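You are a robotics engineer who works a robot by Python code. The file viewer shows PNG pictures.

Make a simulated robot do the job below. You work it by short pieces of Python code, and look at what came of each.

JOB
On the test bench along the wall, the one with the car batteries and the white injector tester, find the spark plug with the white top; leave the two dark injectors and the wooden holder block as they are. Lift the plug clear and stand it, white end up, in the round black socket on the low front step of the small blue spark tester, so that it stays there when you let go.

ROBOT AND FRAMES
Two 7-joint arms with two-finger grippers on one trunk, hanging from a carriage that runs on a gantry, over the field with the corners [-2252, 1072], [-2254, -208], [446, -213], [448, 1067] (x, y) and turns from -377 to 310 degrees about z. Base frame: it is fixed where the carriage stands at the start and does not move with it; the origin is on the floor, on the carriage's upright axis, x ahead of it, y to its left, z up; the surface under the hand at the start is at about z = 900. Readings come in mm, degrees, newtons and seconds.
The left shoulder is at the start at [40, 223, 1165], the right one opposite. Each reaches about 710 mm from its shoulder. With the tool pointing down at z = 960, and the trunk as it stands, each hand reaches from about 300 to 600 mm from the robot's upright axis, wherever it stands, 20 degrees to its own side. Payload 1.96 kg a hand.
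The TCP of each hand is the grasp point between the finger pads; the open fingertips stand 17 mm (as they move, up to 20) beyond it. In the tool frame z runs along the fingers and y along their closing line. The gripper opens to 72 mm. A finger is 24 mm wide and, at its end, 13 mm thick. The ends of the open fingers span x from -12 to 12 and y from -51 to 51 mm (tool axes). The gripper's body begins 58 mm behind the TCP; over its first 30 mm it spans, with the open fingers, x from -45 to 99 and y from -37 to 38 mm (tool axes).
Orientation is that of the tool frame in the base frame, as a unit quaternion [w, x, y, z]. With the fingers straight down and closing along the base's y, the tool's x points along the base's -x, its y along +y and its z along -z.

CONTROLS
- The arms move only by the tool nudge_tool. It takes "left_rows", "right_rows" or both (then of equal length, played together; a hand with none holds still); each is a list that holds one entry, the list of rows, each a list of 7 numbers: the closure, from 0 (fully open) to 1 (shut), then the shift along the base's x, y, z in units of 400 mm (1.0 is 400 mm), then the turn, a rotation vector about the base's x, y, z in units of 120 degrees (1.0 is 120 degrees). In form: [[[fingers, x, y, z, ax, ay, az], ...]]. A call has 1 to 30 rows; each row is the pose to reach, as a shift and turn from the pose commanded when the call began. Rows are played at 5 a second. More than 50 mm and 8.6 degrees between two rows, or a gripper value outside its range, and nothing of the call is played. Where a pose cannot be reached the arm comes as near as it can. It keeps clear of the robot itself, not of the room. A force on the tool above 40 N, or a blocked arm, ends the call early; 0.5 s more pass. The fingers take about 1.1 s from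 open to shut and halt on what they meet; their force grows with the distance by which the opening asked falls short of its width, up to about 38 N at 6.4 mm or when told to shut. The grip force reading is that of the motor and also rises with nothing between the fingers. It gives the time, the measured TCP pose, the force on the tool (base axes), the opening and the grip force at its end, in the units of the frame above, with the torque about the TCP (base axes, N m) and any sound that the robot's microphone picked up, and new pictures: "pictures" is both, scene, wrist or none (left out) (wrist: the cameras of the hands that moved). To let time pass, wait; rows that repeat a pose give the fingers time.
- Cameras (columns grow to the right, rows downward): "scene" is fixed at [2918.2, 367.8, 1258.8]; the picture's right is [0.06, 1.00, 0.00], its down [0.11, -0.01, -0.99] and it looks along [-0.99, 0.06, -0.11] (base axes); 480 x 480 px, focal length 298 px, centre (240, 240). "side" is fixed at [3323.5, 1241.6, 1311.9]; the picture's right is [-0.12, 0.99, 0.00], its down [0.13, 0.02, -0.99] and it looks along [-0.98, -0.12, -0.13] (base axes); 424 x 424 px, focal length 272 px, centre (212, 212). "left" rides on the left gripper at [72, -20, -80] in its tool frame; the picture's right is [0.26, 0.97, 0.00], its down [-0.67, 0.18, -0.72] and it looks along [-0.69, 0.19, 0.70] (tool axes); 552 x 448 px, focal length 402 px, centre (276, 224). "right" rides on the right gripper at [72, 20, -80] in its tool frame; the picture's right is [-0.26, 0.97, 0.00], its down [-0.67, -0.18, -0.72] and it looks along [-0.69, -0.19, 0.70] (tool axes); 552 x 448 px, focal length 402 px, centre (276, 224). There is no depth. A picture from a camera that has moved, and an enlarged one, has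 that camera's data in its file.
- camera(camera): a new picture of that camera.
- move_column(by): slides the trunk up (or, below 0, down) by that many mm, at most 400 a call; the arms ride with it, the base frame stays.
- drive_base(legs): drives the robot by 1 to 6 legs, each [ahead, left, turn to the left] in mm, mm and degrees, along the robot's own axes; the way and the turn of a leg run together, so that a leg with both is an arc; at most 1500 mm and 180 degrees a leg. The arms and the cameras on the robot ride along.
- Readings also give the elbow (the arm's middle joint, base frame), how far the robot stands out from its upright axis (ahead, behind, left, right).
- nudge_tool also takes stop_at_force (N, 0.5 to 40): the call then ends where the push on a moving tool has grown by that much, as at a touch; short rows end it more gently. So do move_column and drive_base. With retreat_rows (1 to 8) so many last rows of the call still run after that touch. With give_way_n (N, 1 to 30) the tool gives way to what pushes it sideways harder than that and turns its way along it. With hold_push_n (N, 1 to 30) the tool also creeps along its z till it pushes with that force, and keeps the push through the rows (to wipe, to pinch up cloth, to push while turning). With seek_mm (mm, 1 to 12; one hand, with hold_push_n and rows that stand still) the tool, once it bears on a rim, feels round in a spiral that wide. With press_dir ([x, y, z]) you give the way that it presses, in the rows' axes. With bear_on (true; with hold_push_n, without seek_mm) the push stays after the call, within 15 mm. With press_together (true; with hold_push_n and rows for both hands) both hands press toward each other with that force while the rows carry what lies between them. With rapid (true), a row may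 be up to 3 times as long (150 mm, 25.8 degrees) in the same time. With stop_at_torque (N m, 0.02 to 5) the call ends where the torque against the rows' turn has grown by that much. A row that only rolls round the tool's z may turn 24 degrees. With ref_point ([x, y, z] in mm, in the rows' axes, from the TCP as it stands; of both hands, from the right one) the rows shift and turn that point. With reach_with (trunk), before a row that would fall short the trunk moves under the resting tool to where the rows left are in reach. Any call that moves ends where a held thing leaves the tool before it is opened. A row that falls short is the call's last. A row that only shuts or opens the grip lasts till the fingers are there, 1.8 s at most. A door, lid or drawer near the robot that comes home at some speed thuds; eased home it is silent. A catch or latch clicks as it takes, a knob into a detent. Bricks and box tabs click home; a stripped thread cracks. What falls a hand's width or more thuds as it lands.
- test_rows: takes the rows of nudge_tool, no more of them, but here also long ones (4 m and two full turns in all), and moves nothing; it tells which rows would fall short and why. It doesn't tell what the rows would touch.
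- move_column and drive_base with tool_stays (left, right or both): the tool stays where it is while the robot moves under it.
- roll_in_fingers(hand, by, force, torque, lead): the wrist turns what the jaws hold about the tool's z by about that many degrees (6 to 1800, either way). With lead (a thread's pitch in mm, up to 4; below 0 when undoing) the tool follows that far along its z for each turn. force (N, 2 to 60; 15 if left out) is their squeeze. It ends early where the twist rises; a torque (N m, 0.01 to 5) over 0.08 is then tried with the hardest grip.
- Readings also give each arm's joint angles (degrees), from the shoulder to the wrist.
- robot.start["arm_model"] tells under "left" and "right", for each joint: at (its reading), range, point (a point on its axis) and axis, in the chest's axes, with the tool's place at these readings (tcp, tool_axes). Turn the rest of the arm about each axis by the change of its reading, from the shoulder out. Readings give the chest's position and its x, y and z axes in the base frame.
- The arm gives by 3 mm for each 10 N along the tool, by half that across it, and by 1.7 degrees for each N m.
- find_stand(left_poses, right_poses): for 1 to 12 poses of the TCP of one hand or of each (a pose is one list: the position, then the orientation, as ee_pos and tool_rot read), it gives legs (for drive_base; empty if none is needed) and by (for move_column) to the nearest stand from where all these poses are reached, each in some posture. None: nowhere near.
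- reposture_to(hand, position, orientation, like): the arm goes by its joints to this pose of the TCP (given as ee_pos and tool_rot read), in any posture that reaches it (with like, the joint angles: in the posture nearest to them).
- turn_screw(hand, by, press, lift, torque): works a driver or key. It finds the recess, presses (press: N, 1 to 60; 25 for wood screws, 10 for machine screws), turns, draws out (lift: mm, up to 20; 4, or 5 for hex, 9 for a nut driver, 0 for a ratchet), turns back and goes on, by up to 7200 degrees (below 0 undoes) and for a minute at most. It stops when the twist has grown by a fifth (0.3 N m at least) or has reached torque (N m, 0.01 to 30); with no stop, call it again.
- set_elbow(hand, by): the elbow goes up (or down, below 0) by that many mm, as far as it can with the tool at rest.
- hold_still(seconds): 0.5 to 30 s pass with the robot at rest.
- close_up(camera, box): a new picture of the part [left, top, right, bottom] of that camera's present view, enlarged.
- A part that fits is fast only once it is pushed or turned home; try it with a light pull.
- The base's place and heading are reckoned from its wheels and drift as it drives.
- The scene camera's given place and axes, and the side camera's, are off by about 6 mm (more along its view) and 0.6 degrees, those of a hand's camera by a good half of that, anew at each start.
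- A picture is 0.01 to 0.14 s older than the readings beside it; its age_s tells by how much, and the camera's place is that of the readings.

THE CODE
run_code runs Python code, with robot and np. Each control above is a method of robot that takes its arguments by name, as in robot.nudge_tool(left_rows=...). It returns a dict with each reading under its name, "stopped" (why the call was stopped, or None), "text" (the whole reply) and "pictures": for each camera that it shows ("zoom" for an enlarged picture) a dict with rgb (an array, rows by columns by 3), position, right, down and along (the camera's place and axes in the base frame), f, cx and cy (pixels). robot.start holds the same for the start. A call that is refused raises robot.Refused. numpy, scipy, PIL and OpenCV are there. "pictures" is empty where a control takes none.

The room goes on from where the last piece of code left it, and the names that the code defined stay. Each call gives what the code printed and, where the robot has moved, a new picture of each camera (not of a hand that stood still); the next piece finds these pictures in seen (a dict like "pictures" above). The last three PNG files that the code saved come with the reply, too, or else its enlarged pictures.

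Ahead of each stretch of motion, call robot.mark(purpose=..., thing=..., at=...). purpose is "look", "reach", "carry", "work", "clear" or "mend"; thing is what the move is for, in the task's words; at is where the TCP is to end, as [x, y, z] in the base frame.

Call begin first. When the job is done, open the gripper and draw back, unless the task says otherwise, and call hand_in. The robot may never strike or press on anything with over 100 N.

Request:
begin()

```text
The code runs in /workdir/runs/start0.
clock: 0.0
left_ee_pos: [253.5, -31.9, 1171.6]
left_tool_rot: [0.0, 0.0, 1.0, -0.001]
left_force: [-0.5, -0.4, -0.6]
left_wrist_torque: [0.02, -0.01, 0.01]
left_width: 72.3
left_gripper_force: 0.1
left_joint angles: [155.2, -1.5, 77.3, 97.0, 61.0, -62.5, 18.2]
left_elbow: [154.6, 189.9, 1397.7]
right_ee_pos: [255.7, -396.0, 1252.5]
right_tool_rot: [0.0, 0.001, 1.0, -0.001]
right_force: [-0.1, -0.6, -0.5]
right_wrist_torque: [-0.01, 0.0, 0.01]
right_width: 72.1
right_gripper_force: 0.1
right_joint angles: [169.6, -4.2, -65.4, 91.6, -79.1, -78.6, 13.9]
right_elbow: [96.9, -229.3, 1421.0]
trunk travel left (down, up): [-488.0, 352.0]
robot x, y, heading: [0.3, -0.4, 0.0]
stands out: [300.0, 94.0, 277.0, 455.0]
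chest position: [0.6, -0.3, 1164.3]
chest axes: [[1.0, 0.0, 0.0], [0.0, 1.0, 0.0], [0.0, 0.0, 1.0]]
at 0 s; pictures: scene, right, left, side
```

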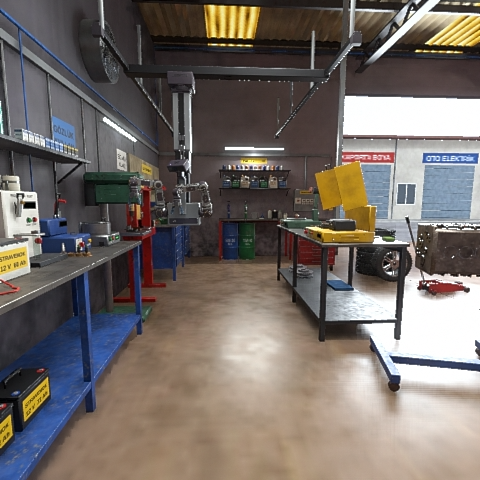

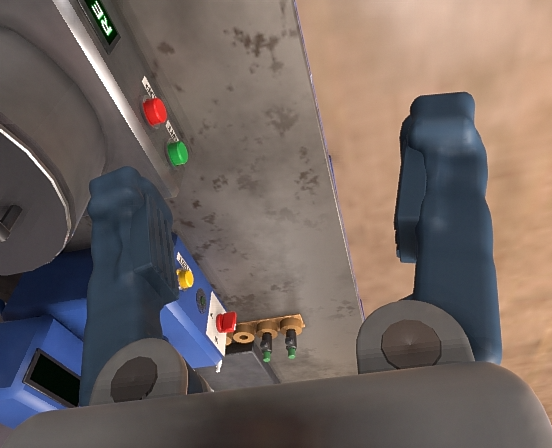

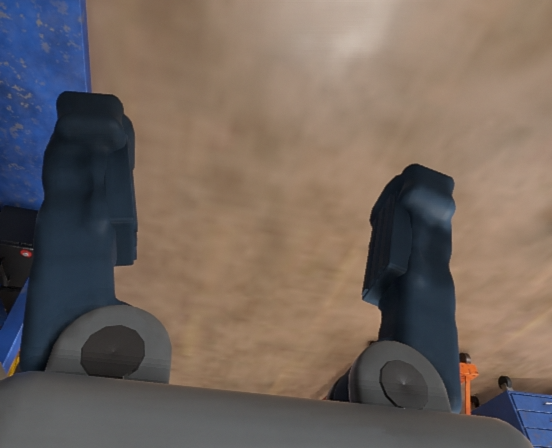

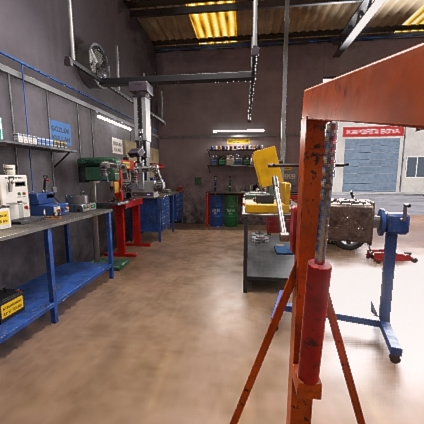

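```python
from PIL import Image
import json
print(robot.start.keys())
for k,v in robot.start['pictures'].items():
    print(k,{a:(np.round(b,4).tolist() if a!='rgb' else b.shape) for a,b in v.items() if not isinstance(b,str)})
print(robot.start['arm_model'])
z1=robot.close_up(camera='right',box=[150,230,330,400])
z2=robot.close_up(camera='scene',box=[0,150,160,310])
z3=robot.close_up(camera='scene',box=[120,130,260,270])
```

```text
dict_keys(['stopped', 'text', 'clock', 'left_ee_pos', 'left_tool_rot', 'left_force', 'left_wrist_torque', 'left_width', 'left_gripper_force', 'left_joint angles', 'left_elbow', 'right_ee_pos', 'right_tool_rot', 'right_force', 'right_wrist_torque', 'right_width', 'right_gripper_force', 'right_joint angles', 'right_elbow', 'trunk travel left (down, up)', 'robot x, y, heading', 'stands out', 'chest position', 'chest axes', 'pictures', 'arm_model'])
scene {'position': [2918.2, 367.8, 1258.8], 'right': [0.062, 0.9981, 0.0], 'down': [0.1112, -0.0069, -0.9938], 'along': [-0.9919, 0.0616, -0.1114], 'f': 297.9, 'cx': 240.0, 'cy': 240.0, 'age_s': 0.07, 'rgb': (480, 480, 3)}
right {'position': [182.0, -377.8, 1333.9], 'right': [0.2603, 0.9655, -0.0005], 'down': [0.6733, -0.1811, 0.7169], 'along': [0.6921, -0.1869, -0.6972], 'f': 402.4, 'cx': 276.0, 'cy': 224.0, 'age_s': 0.016, 'rgb': (448, 552, 3)}
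left {'position': [181.4, -51.3, 1252.4], 'right': [-0.2618, 0.9651, -0.0], 'down': [0.675, 0.1832, 0.7148], 'along': [0.6898, 0.1871, -0.6993], 'f': 402.4, 'cx': 276.0, 'cy': 224.0, 'age_s': 0.025, 'rgb': (448, 552, 3)}
side {'position': [3323.5, 1241.6, 1311.9], 'right': [-0.1167, 0.9932, 0.0], 'down': [0.1299, 0.0153, -0.9914], 'along': [-0.9846, -0.1157, -0.1307], 'f': 272.4, 'cx': 212.0, 'cy': 212.0, 'age_s': 0.049, 'rgb': (424, 424, 3)}
{'left': {'at': [155.18, -1.5, 77.33, 96.97, 60.97, -62.47, 18.17], 'range': [[-66.0, 170.0], [-23.0, 147.0], [-147.0, 147.0], [2.0, 144.0], [-84.0, 84.0], [-115.0, 115.0], [-172.0, 172.0]], 'point': [[40.0, 157.9, 0.0], [40.0, 222.7, 0.0], [72.8, 220.6, 71.0], [154.6, 188.8, 233.3], [194.5, -12.1, 212.1], [253.0, -31.3, 180.0], [253.0, -31.3, 125.0]], 'axis': [[0.0, -1.0, 0.0], [-0.9077, 0.0, 0.4197], [-0.4196, 0.0262, -0.9073], [0.888, 0.2193, -0.4043], [0.4393, -0.1443, 0.8867], [-0.3119, -0.9501, -0.0001], [0.0002, -0.0002, 1.0]], 'slides': [False, False, False, False, False, False, False], 'tcp': [253.0, -31.2, 7.0], 'tool_axes': [[-1.0, 0.0, 0.0002], [0.0, 1.0, 0.0002], [-0.0002, 0.0002, -1.0]]}, 'right': {'at': [169.6, -4.17, -65.41, 91.59, -79.05, -78.6, 13.86], 'range': [[-66.0, 170.0], [-23.0, 147.0], [-147.0, 147.0], [2.0, 144.0], [-84.0, 84.0], [-115.0, 115.0], [-172.0, 172.0]], 'point': [[40.0, -157.9, 0.0], [40.0, -222.7, 0.0], [54.1, -217.0, 76.7], [98.6, -228.9, 255.4], [188.8, -412.9, 274.9], [254.9, -396.6, 261.2], [254.9, -396.6, 206.2]], 'axis': [[0.0, -1.0, 0.0], [0.9836, 0.0, -0.1806], [0.1801, 0.0727, 0.981], [0.8889, 0.415, -0.1939], [-0.1917, -0.0474, -0.9803], [0.2397, -0.9709, 0.0001], [0.0001, -0.0001, -1.0]], 'slides': [False, False, False, False, False, False, False], 'tcp': [254.9, -396.7, 88.2], 'tool_axes':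 [[-1.0, -0.0001, -0.0001], [-0.0001, 1.0, -0.0001], [0.0001, -0.0001, -1.0]]}}
at 0 s; pictures: 002_zoom.png, 003_zoom.png, 004_zoom.png
```

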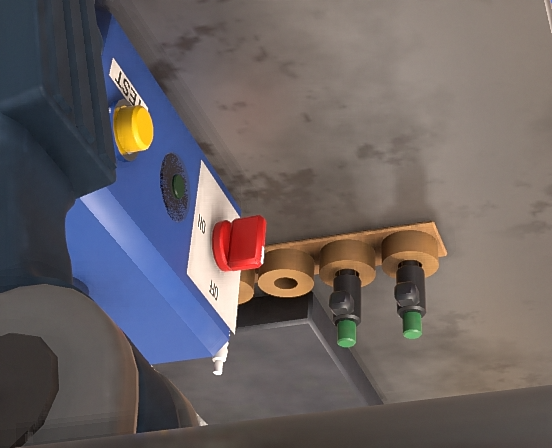

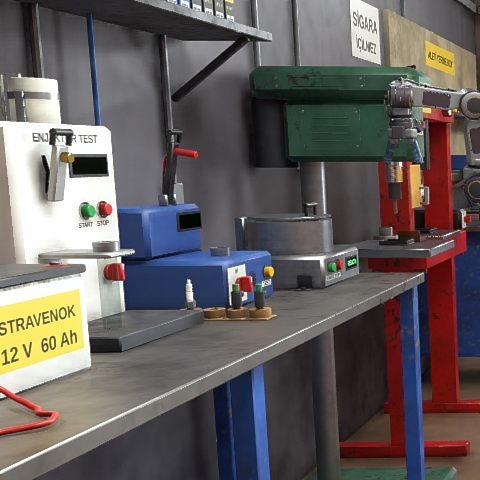

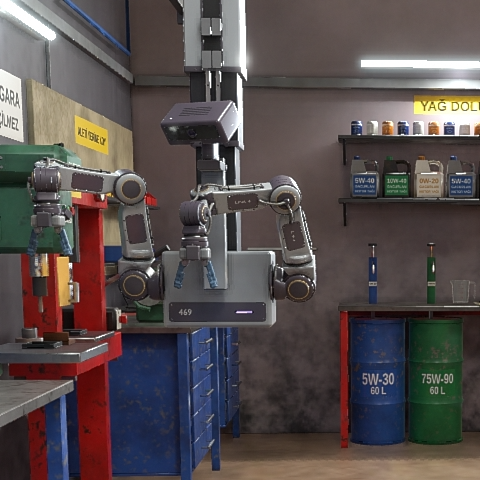

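```python
Z={}
Z['s1']=robot.close_up(camera='scene',box=[50,220,100,270])['pictures']['zoom']
Z['d1']=robot.close_up(camera='side',box=[25,175,95,245])['pictures']['zoom']
Z['r1']=robot.close_up(camera='right',box=[190,320,260,390])['pictures']['zoom']
for k,v in Z.items():
    print(k,{a:(np.round(b,4).tolist() if a!='rgb' else b.shape) for a,b in v.items() if not isinstance(b,str)})
```

```text
s1 {'position': [2918.2, 367.8, 1258.8], 'right': [0.062, 0.9981, 0.0], 'down': [0.1112, -0.0069, -0.9938], 'along': [-0.9919, 0.0616, -0.1114], 'f': 2859.7, 'cx': 1824.0, 'cy': 192.0, 'age_s': 0.07, 'rgb': (480, 480, 3)}
d1 {'position': [3323.5, 1241.6, 1311.9], 'right': [-0.1167, 0.9932, 0.0], 'down': [0.1299, 0.0153, -0.9914], 'along': [-0.9846, -0.1157, -0.1307], 'f': 1649.9, 'cx': 1132.7, 'cy': 224.1, 'age_s': 0.049, 'rgb': (424, 424, 3)}
r1 {'position': [182.0, -377.8, 1333.9], 'right': [0.2603, 0.9655, -0.0005], 'down': [0.6733, -0.1811, 0.7169], 'along': [0.6921, -0.1869, -0.6972], 'f': 2575.6, 'cx': 602.4, 'cy': -614.4, 'age_s': 0.016, 'rgb': (448, 552, 3)}
at 0 s; pictures: 005_zoom.png, 006_zoom.png, 007_zoom.png
```

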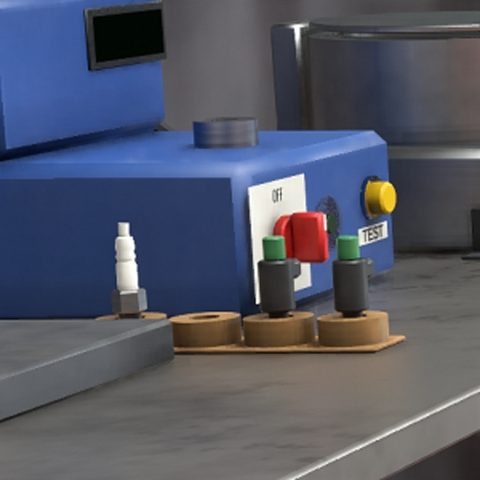

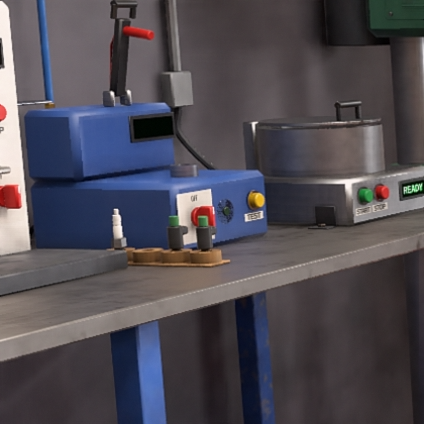

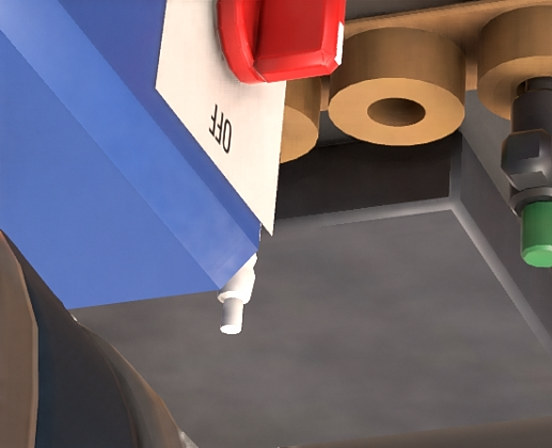

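```python
def ray(c,u,v):
    d=np.array(c['along'])+np.array(c['right'])*(u-c['cx'])/c['f']+np.array(c['down'])*(v-c['cy'])/c['f']
    return np.array(c['position'],float),d/np.linalg.norm(d)
def tri(obs):
    A=np.zeros((3,3));b=np.zeros(3);rs=[]
    for c,u,v in obs:
        o,d=ray(c,u,v);M=np.eye(3)-np.outer(d,d);A+=M;b+=M@o;rs.append((o,M))
    p=np.linalg.solve(A,b)
    return np.round(p,1),[round(float(np.linalg.norm(M@(p-o))),1) for o,M in rs]
def proj(c,p):
    d=np.array(p,float)-np.array(c['position'])
    z=d@np.array(c['along'])
    return np.round([c['cx']+c['f']*(d@np.array(c['right']))/z,c['cy']+c['f']*(d@np.array(c['down']))/z],1)
def onz(c,u,v,z):
    o,d=ray(c,u,v);return np.round(o+d*(z-o[2])/d[2],1)
s1,d1,r1=Z['s1'],Z['d1'],Z['r1']
r0=z1['pictures']['zoom']
print('plug top',tri([(s1,124,223),(r1,231,328)]),tri([(s1,124,223),(r1,231,328),(d1,116,209)]))
print('inj1',tri([(s1,273,237),(r0,346,340)]))
print('inj2',tri([(s1,348,237),(r0,413,331)]))
print('empty hole',tri([(s1,206,316),(r1,395,112)]))
print('yellow',tri([(s1,388,196),(r0,145,128)]))
print('socket',tri([(s1,225,120),(d1,184,166)]))
print('corner',tri([(s1,232,178),(r1,220,290)]))
print('plate corner',tri([(s1,404,336),(r0,435,221)]))
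for z in (895,900,905): print(onz(r0,435,221,z))
```

```text
plug top (array([ 874.9, -683.9, 1008.2]), [9.5, 9.5]) (array([ 889.4, -687.2,  999.8]), [18.0, 7.0, 13.6])
inj1 (array([ 868.6, -586.4,  997.8]), [9.0, 9.0])
inj2 (array([ 865.5, -536.9,  997.9]), [8.4, 8.4])
empty hole (array([ 871.4, -634.8,  944.1]), [7.5, 7.5])
yellow (array([ 599.9, -622. ,  997.2]), [8.6, 8.6])
socket (array([ 752.4, -675.6, 1060.9]), [16.1, 16.1])
corner (array([ 792.9, -650.9, 1033.6]), [5.9, 5.9])
plate corner (array([ 842.6, -512.8,  925.5]), [6.8, 6.8])
[ 883.2 -515.9  895. ]
[ 875.2 -514.3  900. ]
[ 867.2 -512.7  905. ]
at 0 s; pictures: none, as the robot has not moved
```

```python
Z['sR']=robot.close_up(camera='scene',box=[115,175,185,245])['pictures']['zoom']
Z['dR']=robot.close_up(camera='side',box=[105,150,175,220])['pictures']['zoom']
Z['s2']=robot.close_up(camera='scene',box=[10,170,110,270])['pictures']['zoom']
for k in ('sR','dR'):
    for n,p in (('R',[255.7,-396,1252.5]),('L',[253.5,-31.9,1171.6])):
        print(k,n,[proj(Z[k],np.array(p)+[0,s*42,-17]) for s in (-1,1)])
```

```text
sR R [array([ 93.8, 235.2]), array([161.2, 235.1])]
sR L [array([385.9, 298.2]), array([451.9, 298.1])]
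dR R [array([-22.2, 197.2]), array([ 18.6, 197.3])]
dR L [array([158.5, 239.7]), array([200.2, 240. ])]
at 0 s; pictures: 008_zoom.png, 009_zoom.png, 010_zoom.png
```

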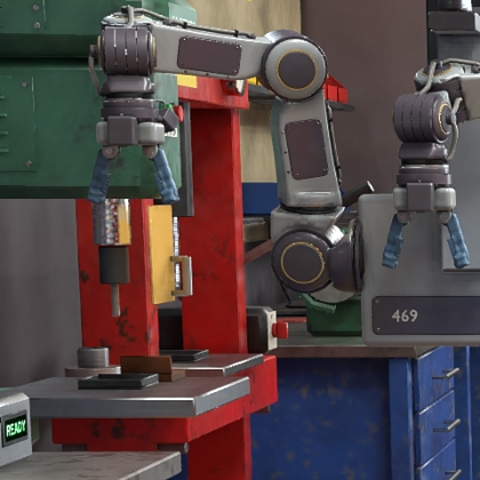

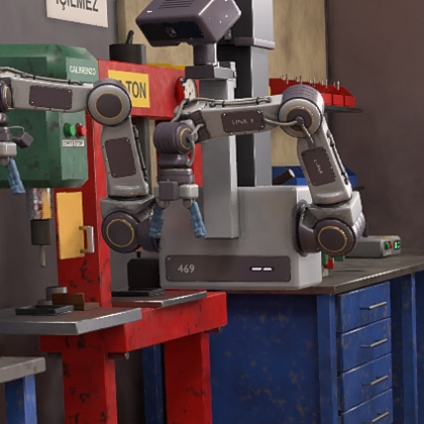

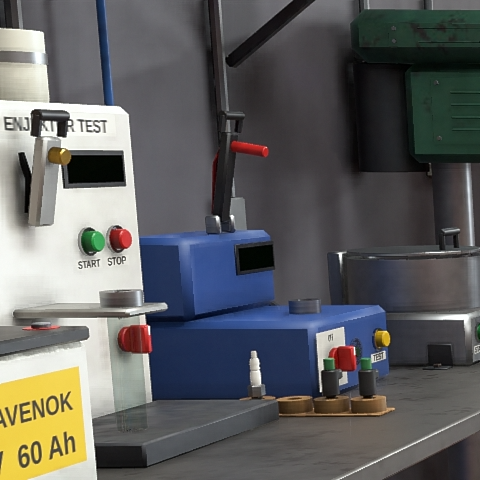

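```python
from scipy.spatial.transform import Rotation as Rot
def corr(c,du,dv):
    # du,dv : observed - predicted, in radians
    c=dict(c);r,d,a=[np.array(c[k],float) for k in('right','down','along')]
    R=Rot.from_rotvec(-du*d+dv*r).as_matrix()
    c['right'],c['down'],c['along']=R@r,R@d,R@a
    return c
fS=Z['sR']['f'];fD=Z['dR']['f']
cs=lambda c:corr(c,6/fS,-30/fS)
cd=lambda c:corr(c,-1.5/fD,-3.5/fD)
print([proj(cs(Z['sR']),np.array(p)+[0,0,-17]) for p in ([255.7,-396,1252.5],[253.5,-31.9,1171.6])])
print([proj(cd(Z['dR']),np.array(p)+[0,0,-17]) for p in ([255.7,-396,1252.5],[253.5,-31.9,1171.6])])
S1,S2,D1=cs(s1),cs(Z['s2']),cd(d1)
print('plug top',tri([(S1,124,223),(r1,231,328)]),tri([(S1,124,223),(r1,231,328),(D1,116,209)]),tri([(S1,124,223),(D1,116,209)]))
print('inj1',tri([(S1,273,237),(r0,346,340)]))
print('inj2',tri([(S1,348,237),(r0,413,331)]))
print('empty hole',tri([(S1,206,316),(r1,395,112)]))
print('yellow',tri([(S1,388,196),(r0,145,128)]),tri([(S1,388,196),(D1,260,199)]))
print('socket',tri([(S1,225,120),(D1,184,166)]))
print('corner',tri([(S1,232,178),(r1,220,290)]))
print('plate corner',tri([(S1,404,336),(r0,435,221)]))
print('red handle tip',tri([(S2,266,151),(D1,151,35)]))
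print('red handle root',tri([(S2,234,146),(D1,126,30)]))
print('display tl',tri([(S2,235,245),(D1,130,116)]))
print('display tr',tri([(S2,273,241),(D1,174,112)]))
print('lever top',tri([(S2,232,113),(D1,124,2)]))
```

```text
[array([133.1, 205. ]), array([424.7, 268.1])]
[array([ -3.7, 193.7]), array([177.6, 236.3])]
plug top (array([ 895.9, -688.7,  989.3]), [0.1, 0.1]) (array([ 896.9, -688.5,  987.1]), [2.2, 1.8, 3.8]) (array([ 894.7, -689.4,  986. ]), [3.0, 3.0])
inj1 (array([ 894.5, -589.5,  977.8]), [0.8, 0.8])
inj2 (array([ 894.5, -538.8,  977.3]), [0.9, 0.9])
empty hole (array([ 895. , -639. ,  923.7]), [0.4, 0.4])
yellow (array([ 621. , -629.4,  972.2]), [0.1, 0.1]) (array([ 618.3, -630.7,  969.7]), [2.2, 2.2])
socket (array([ 696.6, -713.1, 1036.8]), [3.8, 3.8])
corner (array([ 814.9, -656. , 1013.5]), [4.0, 4.0])
plate corner (array([ 871.8, -514.6,  903.1]), [1.3, 1.3])
red handle tip (array([ 708.2, -747.2, 1261. ]), [3.3, 3.3])
red handle root (array([ 707.8, -792.9, 1268.9]), [2.8, 2.8])
display tl (array([ 689.5, -812.3, 1120.9]), [2.9, 2.9])
display tr (array([ 579.2, -812. , 1120.5]), [2.8, 2.8])
lever top (array([ 710.3, -790.7, 1316.7]), [3.3, 3.3])
at 0 s; pictures: none, as the robot has not moved
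```

```python
Z['d2']=robot.close_up(camera='side',box=[0,120,130,250])['pictures']['zoom']
Z['d3']=robot.close_up(camera='side',box=[0,170,70,240])['pictures']['zoom']
Z['s3']=robot.close_up(camera='scene',box=[0,90,200,290])['pictures']['zoom']
```

```text
at 0 s; pictures: 011_zoom.png, 012_zoom.png, 013_zoom.png
```

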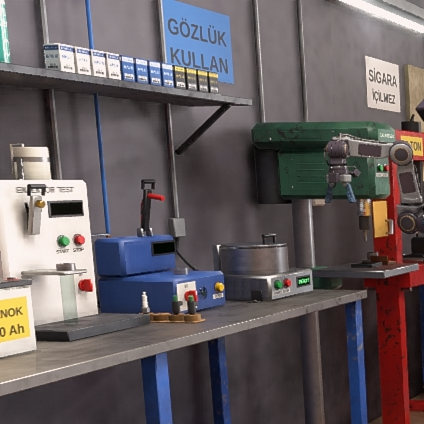

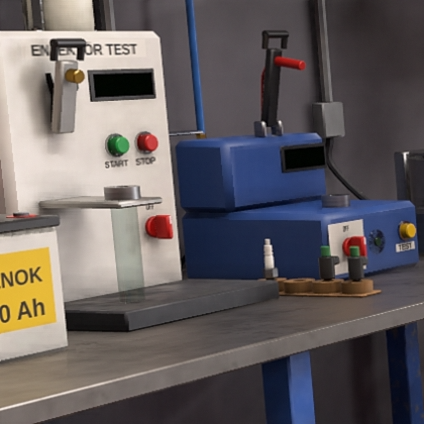

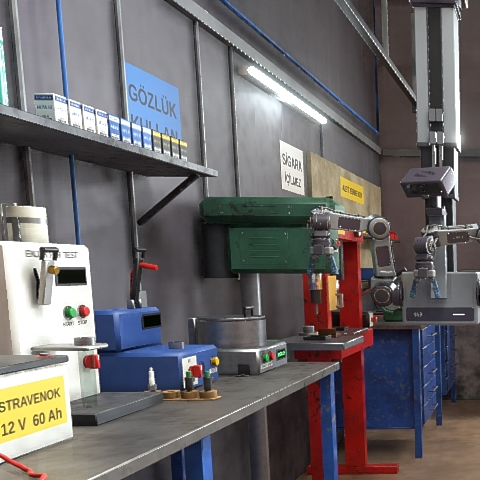

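```python
S3,D2,D3=cs(Z['s3']),cd(Z['d2']),cd(Z['d3'])
print('shelf corner',tri([(S3,217,173),(D2,252,101)]))
print('inj tester top right corner',tri([(S2,125,108),(D3,158,33)]))
print('tray corner',tri([(S2,167,305),(D3,161,200)]))
print('tray cup',tri([(S2,122,291),(D3,122,188)]))
print('red switch',tri([(S2,150,338),(D3,171,227)]))
print('base corner far',tri([(S2,278,401),(D3,278,283)]),tri([(S1,173,322),(r1,455,207)]))
print('base corner near',tri([(S2,147,447),(D3,128,313)]))
print('bench corner',tri([(S3,338,364),(D2,367,291)]))
print('cleaner handle',tri([(S2,450,230),(D1,348,103)]))
print('drill head',tri([(S3,305,200),(D2,370,124)]))
R0=robot.start['pictures']['right']
print('bench edge',onz(R0,297,0,900),onz(R0,360,310,900))
print('blue top back edge',tri([(S2,197,233),(D1,72,113)]))
print('lever foot',tri([(S2,222,232),(D1,117,104)]))
def toolR(yaw,tilt):
    # yaw: heading of the hand (camera looks this way); tilt: fingers lean forward by this
    R0_=np.diag([-1.,1,-1])
    return (Rot.from_euler('z',yaw,degrees=True)*Rot.from_euler('y',-tilt,degrees=True)).as_matrix()@R0_
def quat(R):
    q=Rot.from_matrix(R).as_quat();return [float(q[3]),*map(float,q[:3])]
print(toolR(-90,18).round(3))
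poses=[[896,-689,970]+quat(toolR(-90,18)),[896,-689,1100]+quat(toolR(-90,18)),[700,-713,1080]+quat(toolR(-90,18)),[700,-713,1130]+quat(toolR(-90,18))]
print(robot.find_stand(right_poses=poses)['text'])
print(robot.find_stand(left_poses=poses)['text'])
```

```text
shelf corner (array([ 105.7, -809. , 1614. ]), [1.9, 1.9])
inj tester top right corner (array([ 960.9, -793.3, 1315.7]), [3.6, 3.6])
tray corner (array([1135.9, -660.9, 1074.9]), [3.8, 3.8])
tray cup (array([1169.4, -691.4, 1095.2]), [3.9, 3.9])
red switch (array([1006.9, -760.2, 1018.9]), [3.8, 3.8])
base corner far (array([ 946.1, -636.3,  924.3]), [3.7, 3.7]) (array([ 949. , -634.8,  929.6]), [1.6, 1.6])
base corner near (array([1241.2, -635.6,  923.9]), [1.5, 1.5])
bench corner (array([  72.4, -404.2,  888.7]), [0.4, 0.4])
cleaner handle (array([ 329.7, -634.2, 1123.6]), [3.4, 3.4])
drill head (array([-670. , -727.4, 1582.2]), [8.2, 8.2])
bench edge [ 313.  -391.9  900. ] [ 892. -397.  900.]
blue top back edge (array([ 897.8, -750.4, 1145.2]), [7.9, 7.9])
lever foot (array([ 709.8, -818.8, 1142.2]), [2.3, 2.3])
[[-0.     1.     0.   ]
 [ 0.951  0.    -0.309]
 [-0.309  0.    -0.951]]
legs: [[445.6, -210.2, 0.0], [0.0, 0.0, 15.0]]
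by: 0.0
legs: [[445.6, -210.2, 0.0], [0.0, 0.0, -90.0]]
by: 0.0
at 0 s; pictures: scene, side
```

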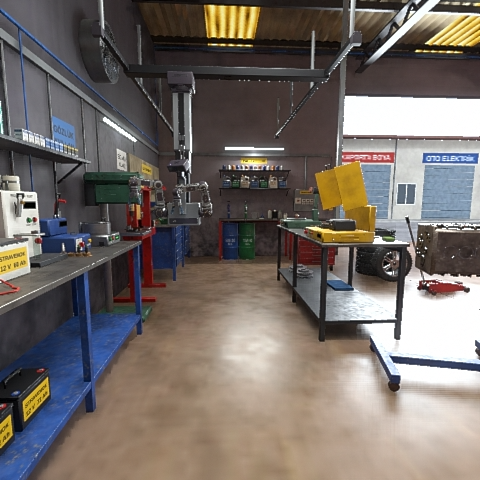

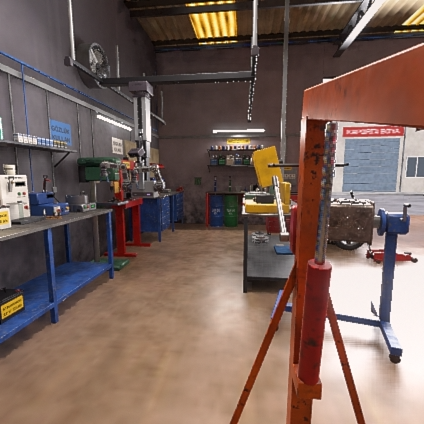

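```python
from scipy.optimize import least_squares
AM=robot.start['arm_model']
def fk(side,q,base=(0,0,0,1164.3)):
    m=AM[side];T=np.eye(4);pts=[]
    for i in range(7):
        p=np.array(m['point'][i]);a=np.array(m['axis'][i]);a=a/np.linalg.norm(a)
        pts.append((T@np.r_[p,1])[:3])
        R=Rot.from_rotvec(a*np.radians(q[i]-m['at'][i])).as_matrix()
        Ti=np.eye(4);Ti[:3,:3]=R;Ti[:3,3]=p-R@p;T=T@Ti
    B=Rot.from_euler('z',base[2],degrees=True).as_matrix();o=np.array([base[0],base[1],base[3]])
    tcp=(T@np.r_[m['tcp'],1])[:3];Rt=T[:3,:3]@np.array(m['tool_axes']).T
    return B@tcp+o,B@Rt,np.array(pts)@B.T+o
def ik(side,p,R,q0,base,wm=0.0):
    rg=np.array(AM[side]['range']);mid=rg.mean(1);hw=(rg[:,1]-rg[:,0])/2
    def f(q):
        a,b,_=fk(side,q,base)
        return np.r_[a-p,300*Rot.from_matrix(b@R.T).as_rotvec(),0.02*(q-q0),wm*((q-mid)/hw)**3]
    s=least_squares(f,np.clip(q0,rg[:,0]+1.01,rg[:,1]-1.01),bounds=(rg[:,0]+1,rg[:,1]-1))
    return s.x,np.linalg.norm(f(s.x)[:6])
def path(side,base,wps,q0,n=8,wm=0.3,verbose=True):
    q=np.array(q0,float);p,R,_=fk(side,q,base);worst=0
    for (p1,R1) in wps:
        p1=np.array(p1,float);rv=Rot.from_matrix(R1@R.T).as_rotvec();e_=0
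        for t in np.linspace(0,1,n+1)[1:]:
            q,e=ik(side,p+(p1-p)*t,Rot.from_rotvec(rv*t).as_matrix()@R,q,base,wm);e_=max(e_,e)
        p,R=p1,R1
        if verbose:print('  ',p1,'err %.1f'%e_,q.round(0),'elbow',fk(side,q,base)[2][3].round(0),'wrist',fk(side,q,base)[2][5].round(0))
    return q
qR=robot.start['right_joint angles'];qL=robot.start['left_joint angles']
for side,q0,base,yaw in (('right',qR,(440,-205,0,1164),-90),('right',qR,(440,-205,0,1164),-60),('right',qR,(440,-100,0,1164),-75),('right',qR,(440,-205,15,1164),-90),('left',qL,(440,-205,-90,1164),-90),('left',qL,(440,-205,-70,1164),-90),('left',qL,(440,-205,-60,1164),-75)):
    print(side,base,yaw,fk(side,q0,base)[0].round(0))
    R=toolR(yaw,18)
    path(side,base,[([896,-660,1080],R),([896,-689,970],R),([896,-689,1120],R),([700,-713,1120],R),([700,-713,1080],R)],q0)
```

```text
right (440, -205, 0, 1164) -90 [ 695. -601. 1252.]
   [ 896. -660. 1080.] err 0.0 [132.   2. -44.  72. -27. -55.  83.] elbow [ 687. -455. 1322.] wrist [ 896. -607. 1245.]
   [ 896. -689.  970.] err 0.0 [117.   7. -42.  70. -24. -42.  82.] elbow [ 717. -480. 1264.] wrist [ 896. -636. 1135.]
   [ 896. -689. 1120.] err 0.0 [134.   8. -45.  62. -27. -64.  80.] elbow [ 679. -483. 1326.] wrist [ 896. -636. 1285.]
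   [ 700. -713. 1120.] err 0.0 [148.  -7. -72. 112. -33. -40.  53.] elbow [ 626. -423. 1381.] wrist [ 700. -660. 1285.]
   [ 700. -713. 1080.] err 0.0 [143.  -5. -71. 115. -34. -32.  53.] elbow [ 646. -430. 1367.] wrist [ 700. -660. 1245.]
right (440, -205, 0, 1164) -60 [ 695. -601. 1252.]
   [ 896. -660. 1080.] err 0.0 [134.  -0. -50.  79. -36. -42.  56.] elbow [ 681. -449. 1331.] wrist [ 869. -614. 1245.]
   [ 896. -689.  970.] err 0.0 [119.   6. -47.  77. -31. -29.  54.] elbow [ 713. -476. 1273.] wrist [ 869. -643. 1135.]
   [ 896. -689. 1120.] err 0.0 [136.   6. -50.  70. -37. -51.  54.] elbow [ 670. -478. 1338.] wrist [ 869. -643. 1285.]
   [ 700. -713. 1120.] err 0.0 [149.  -5. -78. 114. -43. -34.  23.] elbow [ 620. -432. 1386.] wrist [ 673. -667. 1285.]
   [ 700. -713. 1080.] err 0.0 [143.  -3. -77. 118. -44. -25.  22.] elbow [ 642. -441. 1370.] wrist [ 673. -667. 1245.]
right (440, -100, 0, 1164) -75 [ 695. -496. 1252.]
   [ 896. -660. 1080.] err 0.0 [127.  21. -45.  51. -27. -58.  60.] elbow [ 680. -436. 1289.] wrist [ 882. -608. 1245.]
   [ 896. -689.  970.] err 0.0 [110.  29. -39.  44. -24. -49.  59.] elbow [ 693. -464. 1220.] wrist [ 882. -637. 1135.]
   [ 896. -689. 1120.] err 0.0 [125.  31. -38.  31. -23. -72.  55.] elbow [ 670. -470. 1268.] wrist [ 882. -637. 1285.]
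   [ 700. -713. 1120.] err 0.0 [147.  16. -76.  88. -37. -42.  36.] elbow [ 617. -419. 1365.] wrist [ 686. -661. 1285.]
   [ 700. -713. 1080.] err 0.0 [142.  17. -76.  91. -38. -34.  36.] elbow [ 634. -425. 1349.] wrist [ 686. -661. 1245.]
right (440, -205, 15, 1164) -90 [ 789. -522. 1252.]
   [ 896. -660. 1080.] err 0.0 [137.   8. -63.  88. -29. -46.  76.] elbow [ 728. -422. 1342.] wrist [ 896. -607. 1245.]
   [ 896. -689.  970.] err 0.0 [123.  18. -57.  85. -27. -32.  76.] elbow [ 765. -454. 1284.] wrist [ 896. -636. 1135.]
   [ 896. -689. 1120.] err 0.0 [140.  13. -66.  79. -32. -54.  75.] elbow [ 719. -447. 1348.] wrist [ 896. -636. 1285.]
   [ 700. -713. 1120.] err 0.0 [147.   3. -97. 117. -38. -37.  43.] elbow [ 682. -415. 1382.] wrist [ 700. -660. 1285.]
   [ 700. -713. 1080.] err 0.0 [141.   7. -95. 120. -40. -28.  44.] elbow [ 705. -426. 1364.] wrist [ 700. -660. 1245.]
left (440, -205, -90, 1164) -90 [ 409. -458. 1171.]
   [ 896. -660. 1080.] err 0.0 [148.  45.  17.  75.  54. -36. -66.] elbow [ 842. -369. 1310.] wrist [ 896. -607. 1245.]
   [ 896. -689.  970.] err 0.0 [127.  47.  22.  71.  40. -28. -61.] elbow [ 846. -408. 1256.] wrist [ 896. -636. 1135.]
   [ 896. -689. 1120.] err 0.0 [142.  35.  14.  60.  52. -49. -67.] elbow [ 807. -400. 1318.] wrist [ 896. -636. 1285.]
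   [ 700. -713. 1120.] err 0.0 [141.  22.  35.  77.  55. -38. -38.] elbow [ 747. -419. 1341.] wrist [ 700. -660. 1285.]
   [ 700. -713. 1080.] err 0.0 [138.  25.  35.  82.  52. -32. -35.] elbow [ 757. -426. 1328.] wrist [ 700. -660. 1245.]
left (440, -205, -70, 1164) -90 [ 497. -453. 1171.]
   [ 896. -660. 1080.] err 0.0 [123.  13.  20.  47.  31. -57. -52.] elbow [ 787. -365. 1282.] wrist [ 896. -606. 1245.]
   [ 896. -689.  970.] err 0.0 [103.   9.  20.  32.  23. -53. -48.] elbow [ 782. -397. 1196.] wrist [ 896. -635. 1135.]
   [ 896. -689. 1120.] err 0.4 [109.   7.   6.  12.   2. -81. -27.] elbow [ 776. -395. 1224.] wrist [ 896. -635. 1284.]
   [ 700. -713. 1120.] err 0.0 [129. -11.  17.  48.  13. -62. -14.] elbow [ 683. -387. 1304.] wrist [ 700. -660. 1285.]
   [ 700. -713. 1080.] err 0.0 [127. -10.  19.  53.  14. -55. -15.] elbow [ 687. -391. 1296.] wrist [ 700. -660. 1245.]
left (440, -205, -60, 1164) -75 [ 540. -440. 1171.]
   [ 896. -660. 1080.] err 0.9 [105.  -4.   5.  13.   2. -75. -12.] elbow [ 764. -362. 1205.] wrist [ 882. -607. 1244.]
   [ 896. -689.  970.] err 19.4 [ 93.  -5.   3.  12.   0. -61. -10.] elbow [ 760. -367. 1149.] wrist [ 873. -617. 1134.]
   [ 896. -689. 1120.] err 29.6 [108.  -5.   5.  12.  -0. -76.  -9.] elbow [ 758. -362. 1219.] wrist [ 868. -607. 1276.]
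   [ 700. -713. 1120.] err 23.8 [110. -22.   1.  11. -23. -78.  30.] elbow [ 686. -382. 1222.] wrist [ 692. -646. 1282.]
   [ 700. -713. 1080.] err 14.3 [103. -22.  -4.   6. -29. -76.  36.] elbow [ 691. -386. 1192.] wrist [ 692. -650. 1243.]
at 0 s; pictures: none, as the robot has not moved
```

```python
R=toolR(-90,18)
path('right',(435,-175,0,1164),[([896,-660,1080],R),([896,-689,970],R),([896,-689,1120],R),([700,-713,1120],R),([700,-713,1080],R)],qR)
robot.mark(purpose='reach',thing='spark plug with the white top',at=[690,-571,1252])
r=robot.drive_base(legs=[[435,-175,0]])
print(r['text'])
```

```text
[ 896. -660. 1080.] err 0.0 [129.   8. -44.  64. -26. -58.  80.] elbow [ 685. -452. 1311.] wrist [ 896. -607. 1245.]
   [ 896. -689.  970.] err 0.0 [115.  14. -41.  61. -23. -46.  80.] elbow [ 709. -477. 1250.] wrist [ 896. -636. 1135.]
   [ 896. -689. 1120.] err 0.0 [131.  14. -43.  52. -26. -67.  77.] elbow [ 676. -481. 1310.] wrist [ 896. -636. 1285.]
   [ 700. -713. 1120.] err 0.0 [146.  -1. -73. 104. -34. -41.  53.] elbow [ 626. -421. 1377.] wrist [ 700. -660. 1285.]
   [ 700. -713. 1080.] err 0.0 [141.   1. -72. 108. -34. -34.  53.] elbow [ 645. -427. 1361.] wrist [ 700. -660. 1245.]
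clock: 2.9
left_ee_pos: [694.7, -202.8, 1172.6]
left_tool_rot: [0.0, 0.003, 1.0, 0.0]
left_force: [0.0, 0.6, 0.6]
left_wrist_torque: [0.0, 0.0, 0.0]
left_width: 72.3
left_gripper_force: 0.1
left_joint angles: [155.2, -1.5, 77.3, 97.0, 61.0, -62.5, 18.2]
left_elbow: [597.8, 17.6, 1399.6]
right_ee_pos: [691.9, -569.1, 1251.4]
right_tool_rot: [0.0, 0.004, 1.0, 0.0]
right_force: [-0.1, -0.2, 0.4]
right_wrist_torque: [-0.01, -0.02, -0.01]
right_width: 72.1
right_gripper_force: 0.0
right_joint angles: [169.6, -4.2, -65.4, 91.6, -79.1, -78.6, 13.9]
right_elbow: [538.5, -400.8, 1418.8]
trunk travel left (down, up): [-488.0, 352.0]
robot x, y, heading: [440.6, -169.0, -0.4]
stands out: [300.0, 94.0, 277.0, 455.0]
chest position: [441.7, -169.1, 1164.7]
chest axes: [[1.0, -0.0076, -0.0003], [0.0076, 1.0, 0.0001], [0.0003, -0.0001, 1.0]]
at 3 s; pictures: scene, right, left, side
```

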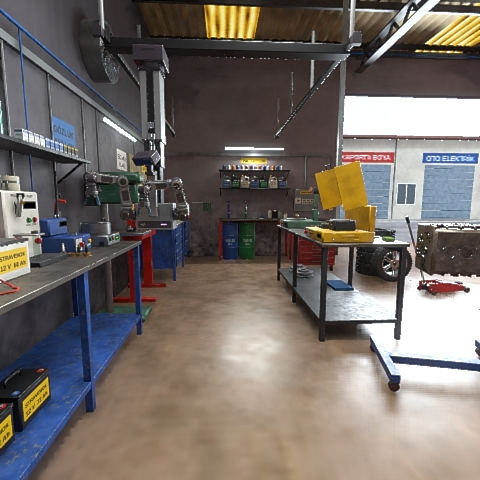

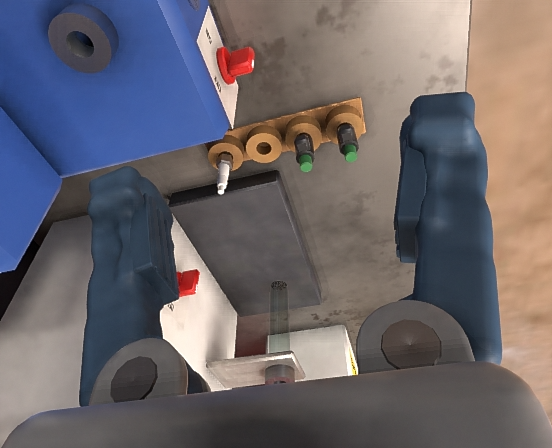

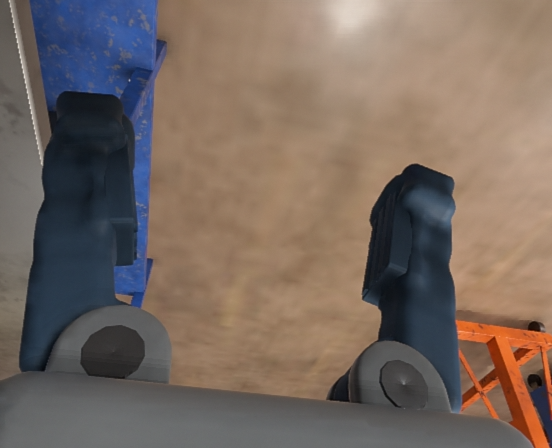

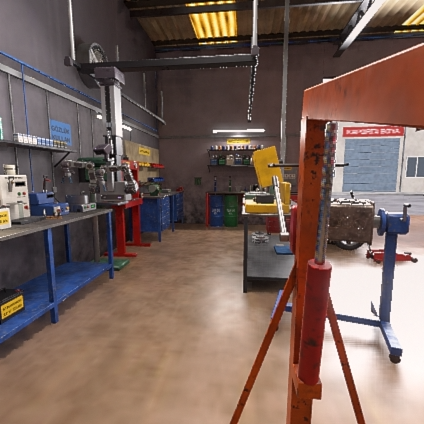

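```python
R1=seen['right']
Z['r2s']=robot.close_up(camera='right',box=[30,0,140,90])['pictures']['zoom']
Z['r2p']=robot.close_up(camera='right',box=[190,120,300,210])['pictures']['zoom']
Z['s4']=robot.close_up(camera='scene',box=[50,165,130,245])['pictures']['zoom']
print([proj(cs(Z['s4']),np.array(r['right_ee_pos'])+[0,s*42,-17]) for s in (-1,1)])
```

```text
[array([218.5, 243.8]), array([290.2, 243.7])]
at 3 s; pictures: 019_zoom.png, 020_zoom.png, 021_zoom.png
```

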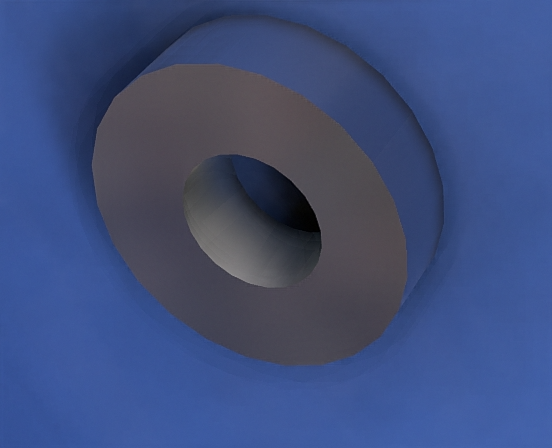

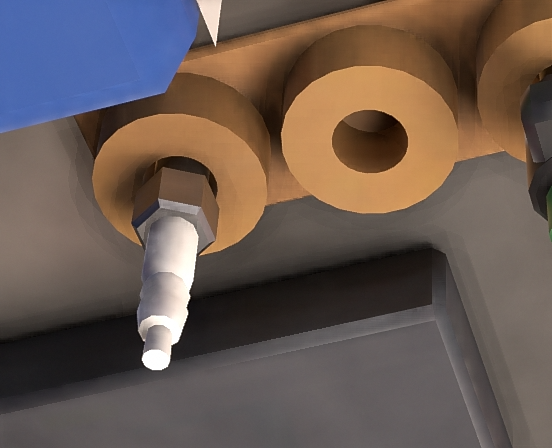

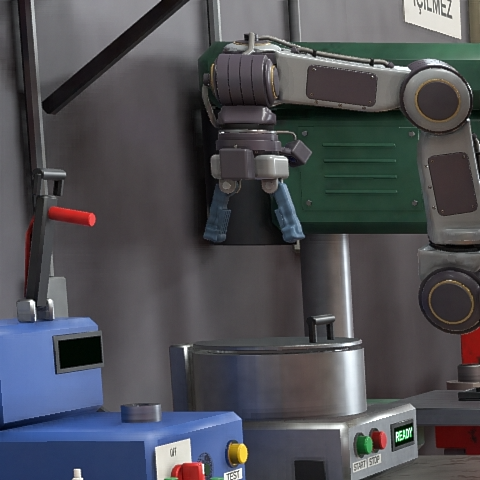

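```python
a,b=Z['r2s'],Z['r2p']
print('plug top',tri([(S1,124,223),(b,155,360)]),tri([(r1,231,328),(b,155,360)]))
print('empty hole',tri([(S1,206,316),(b,370,141)]),tri([(r1,395,112),(b,370,141)]))
print('socket',tri([(S1,225,120),(a,253,221)]),tri([(D1,184,166),(a,253,221)]))
def circ(c,pts,z):
    P=np.array([onz(c,u,v,z)[:2] for u,v in pts])
    A=np.c_[2*P,np.ones(len(P))];s=np.linalg.lstsq(A,(P**2).sum(1),rcond=None)[0]
    rr=np.sqrt(s[2]+s[0]**2+s[1]**2)
    return s[:2].round(1),round(2*rr,1),(np.linalg.norm(P-s[:2],axis=1)-rr).round(1)
so=[(92,165),(113,98),(175,65),(260,76),(345,128),(400,210),(406,285),(365,350),(295,365),(205,338),(130,270)]
si=[(184,200),(200,165),(232,154),(280,171),(312,208),(321,250),(300,282),(270,287),(225,272),(194,238)]
for z in (1034,1038): print(z,circ(a,so,z),circ(a,si,z))
print('holder hole',circ(b,[(332,141),(370,110),(408,141),(370,174)],924),circ(b,[(282,140),(368,66),(458,140),(370,213)],924))
print('plug ring',circ(b,[(93,180),(176,114),(268,180),(240,240),(115,228)],924))
# plug profile from the scene camera
for nm,v in (('top',223),('ceramic top',236),('hex top',289),('hex bottom',313),('ring top',317)):
    o,d=ray(S1,127,v);print(nm,(o+d*(896-o[0])/d[0]).round(1))
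for nm,v in (('socket top',120),('socket foot',146)):
    o,d=ray(S1,225,v);print(nm,(o+d*(700-o[0])/d[0]).round(1))
```

```text
plug top (array([ 893.7, -689.8,  989. ]), [0.1, 0.1]) (array([ 892.5, -688.2,  990.9]), [0.9, 0.9])
empty hole (array([ 893.4, -639.8,  923.3]), [0.3, 0.3]) (array([ 892.4, -639. ,  925.4]), [0.6, 0.6])
socket (array([ 694.7, -714.1, 1040.5]), [0.2, 0.2]) (array([ 695.3, -716.2, 1033.7]), [1.9, 1.9])
1034 (array([ 696.6, -718.1]), np.float64(43.7), array([ 0. ,  0.1, -0.1, -0.3,  0.1,  0.2, -0.1,  0. , -0.2,  0. ,  0.1])) (array([ 696.6, -718.1]), np.float64(19.2), array([-0.1, -0.2,  0.1,  0.1, -0.1, -0. , -0. , -0.2,  0.2,  0.1]))
1038 (array([ 695.5, -715.8]), np.float64(43.1), array([ 0.1,  0.1, -0.1, -0.3,  0.1,  0.3, -0.1,  0. , -0.2,  0. ,  0. ])) (array([ 695.6, -715.9]), np.float64(19.0), array([-0.1, -0.2,  0.1,  0.2, -0. , -0.1,  0. , -0.1,  0.2,  0.1]))
holder hole (array([ 893.5, -640. ]), np.float64(18.7), array([-0.1,  0.1, -0.1,  0.1])) (array([ 893.3, -639.9]), np.float64(43.2), array([-0.,  0., -0.,  0.]))
plug ring (array([ 893.5, -689.4]), np.float64(43.6), array([-0. , -0.1,  0.2, -0.2,  0.1]))
top [ 896.  -686.5  989.2]
ceramic top [ 896.  -687.2  980.1]
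hex top [ 896.  -689.9  943.1]
hex bottom [ 896.  -691.1  926.2]
ring top [ 896.  -691.3  923.4]
socket top [ 700.  -711.4 1041. ]
socket foot [ 700.  -712.7 1021.2]
at 3 s; pictures: none, as the robot has not moved
```

```python
def pose(r):
    q=r['right_tool_rot'];return np.array(r['right_ee_pos'],float),Rot.from_quat([q[1],q[2],q[3],q[0]]).as_matrix()
def mkrows(p0,R0,ps,Rs,gs):
    return [[float(g),*map(float,(np.array(p)-p0)/400),*map(float,np.degrees(Rot.from_matrix(Rk@R0.T).as_rotvec())/120)] for p,Rk,g in zip(ps,Rs,gs)]
def ease(n):
    t=np.linspace(0,1,n+1)[1:];return 0.25*t+0.75*(3*t**2-2*t**3)
def bez(P,t):
    P=[np.array(p,float) for p in P]
    while len(P)>1:P=[(1-t)*a+t*b for a,b in zip(P[:-1],P[1:])]
    return P[0]
def curve(r,ctrl,R1,g0,g1,n):
    p0,R0=pose(r);rv=Rot.from_matrix(R1@R0.T).as_rotvec();ts=ease(n)
    return mkrows(p0,R0,[bez([p0]+ctrl,t) for t in ts],[Rot.from_rotvec(rv*t).as_matrix()@R0 for t in ts],[g0+(g1-g0)*t for t in ts])
RG=toolR(-90,18);G=np.array([893.6,-689.6,968]);pre=G-70*RG[:,2]
rows=curve(r,[G-200*RG[:,2],pre],RG,0,0.4,17)
d=np.diff(np.vstack([np.zeros(7),rows]),axis=0)
print(np.linalg.norm(d[:,1:4],axis=1).max()*400,np.linalg.norm(d[:,4:],axis=1).max()*120)
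t=robot.test_rows(right_rows=[rows]);print(t['text'])
```

```text
27.222308347471998 7.349714387476865
every row is in reach
at 3 s; pictures: scene, side
```

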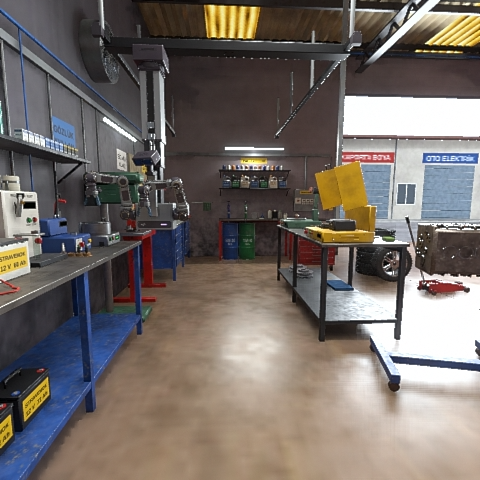

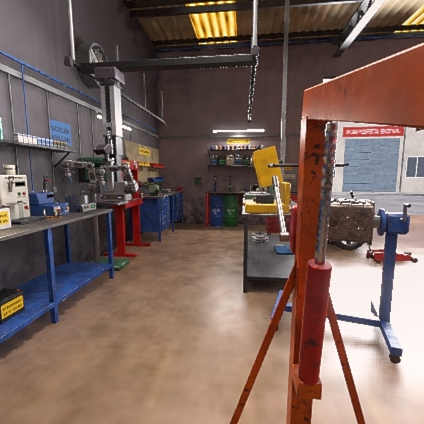

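```python
robot.mark(purpose='reach',thing='spark plug with the white top',at=pre.round(1).tolist())
r=robot.nudge_tool(right_rows=[rows],pictures='wrist')
print(r['text'])
R2=r['pictures']['right']
print(proj(R2,[893.7,-689.8,989]),proj(R2,[893.5,-689.5,924]),proj(R2,[695,-714.5,1040]))
u,v=proj(R2,[893.6,-689.6,960])
Z['r3']=robot.close_up(camera='right',box=[int(u-80),max(0,int(v-65)),int(u+80),max(0,int(v-65))+130])['pictures']['zoom']
Z['s5']=robot.close_up(camera='scene',box=[40,190,120,270])['pictures']['zoom']
```

```text
clock: 7.2
left_ee_pos: [695.1, -203.7, 1172.0]
left_tool_rot: [0.0, 0.003, 1.0, 0.0]
left_force: [0.1, 0.4, -0.5]
left_wrist_torque: [-0.01, 0.0, 0.01]
left_width: 72.3
left_gripper_force: 0.0
left_joint angles: [155.2, -1.5, 77.3, 96.9, 61.0, -62.5, 18.1]
left_elbow: [598.3, 16.6, 1398.5]
right_ee_pos: [894.3, -667.7, 1037.1]
right_tool_rot: [0.111, 0.699, 0.698, -0.11]
right_force: [0.1, 0.2, -0.3]
right_wrist_torque: [0.03, 0.03, -0.05]
right_width: 42.9
right_gripper_force: 0.1
right_joint angles: [126.5, 9.5, -40.5, 68.2, -18.4, -51.4, 74.5]
right_elbow: [695.7, -456.6, 1299.2]
right joints allow a turn about the tool's z of: [170.0, -300.0]
trunk travel left (down, up): [-488.0, 352.0]
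robot x, y, heading: [441.0, -169.1, -0.4]
stands out: [500.0, 94.0, 277.0, 520.0]
chest position: [443.3, -169.7, 1164.4]
chest axes: [[1.0, -0.0076, 0.0], [0.0076, 1.0, 0.0], [0.0, 0.0, 1.0]]
[281.2 118. ] [268.    4.5] [-115.   339.7]
at 7 s; pictures: scene, right, side, 025_zoom.png, 026_zoom.png
```

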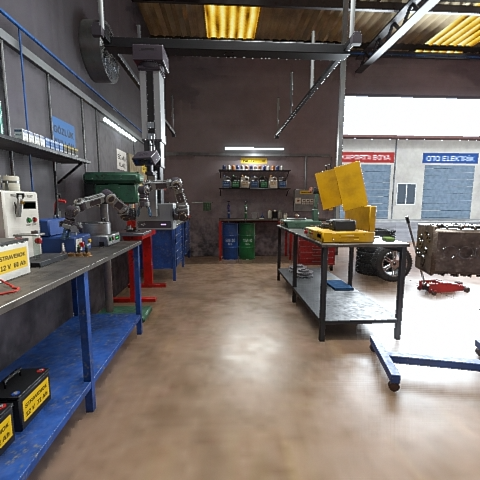

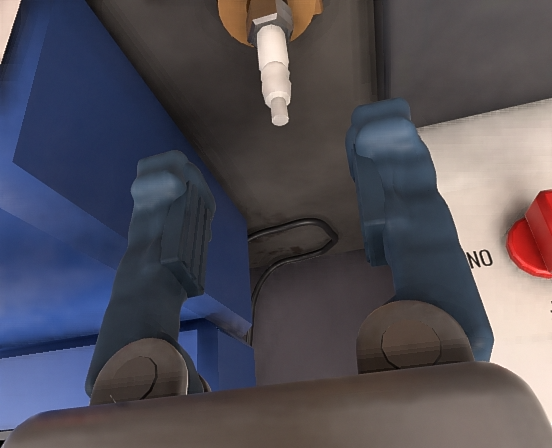

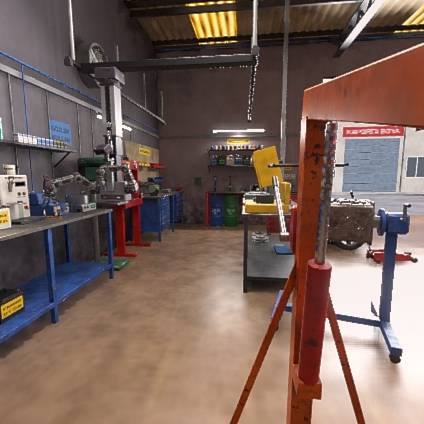

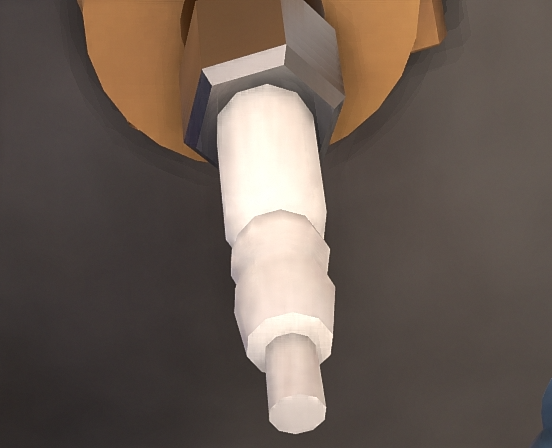

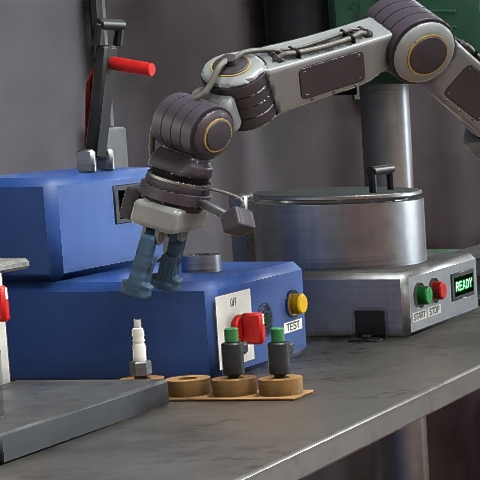

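```python
c=Z['r3']
top,res=tri([(b,155,360),(c,298,414)]);print(top,res,tri([(S1,124,223),(b,155,360),(c,298,414)]))
G=np.array([top[0],top[1],968.0])
rows=curve(r,[G],RG,0.4,0.5,7)
rows+= [[1.0]+rows[-1][1:]]
robot.mark(purpose='reach',thing='spark plug with the white top',at=G.tolist())
assert np.linalg.norm(top-[893.7,-689.8,989])<4
r=robot.nudge_tool(right_rows=[rows],pictures='wrist')
print(r['text'])
Z['s6']=robot.close_up(camera='scene',box=[45,215,105,275])['pictures']['zoom']
```

```text
[ 893.2 -689.6  989.9] [0.1, 0.1] (array([ 893.4, -690. ,  989.2]), [0.4, 0.3, 0.4])
clock: 9.8
left_ee_pos: [695.1, -203.7, 1172.0]
left_tool_rot: [0.0, 0.003, 1.0, 0.0]
left_force: [0.5, 0.0, -0.1]
left_wrist_torque: [0.02, -0.04, 0.02]
left_width: 72.3
left_gripper_force: 0.0
left_joint angles: [155.2, -1.5, 77.3, 96.9, 61.0, -62.5, 18.1]
left_elbow: [598.3, 16.6, 1398.5]
right_ee_pos: [894.3, -690.6, 965.9]
right_tool_rot: [0.111, 0.696, 0.701, -0.108]
right_force: [-0.2, 0.3, -0.3]
right_wrist_torque: [-0.01, -0.01, 0.01]
right_width: 12.6
right_gripper_force: 34.8
right_joint angles: [116.8, 14.7, -37.8, 64.0, -16.6, -44.6, 73.5]
right_elbow: [710.5, -477.2, 1256.1]
right joints allow a turn about the tool's z of: [190.0, -310.0]
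trunk travel left (down, up): [-488.0, 352.0]
robot x, y, heading: [441.0, -169.1, -0.4]
stands out: [500.0, 94.0, 277.0, 542.0]
chest position: [443.3, -169.7, 1164.4]
chest axes: [[1.0, -0.0076, 0.0], [0.0076, 1.0, 0.0], [0.0, 0.0, 1.0]]
at 10 s; pictures: scene, right, side, 029_zoom.png
```

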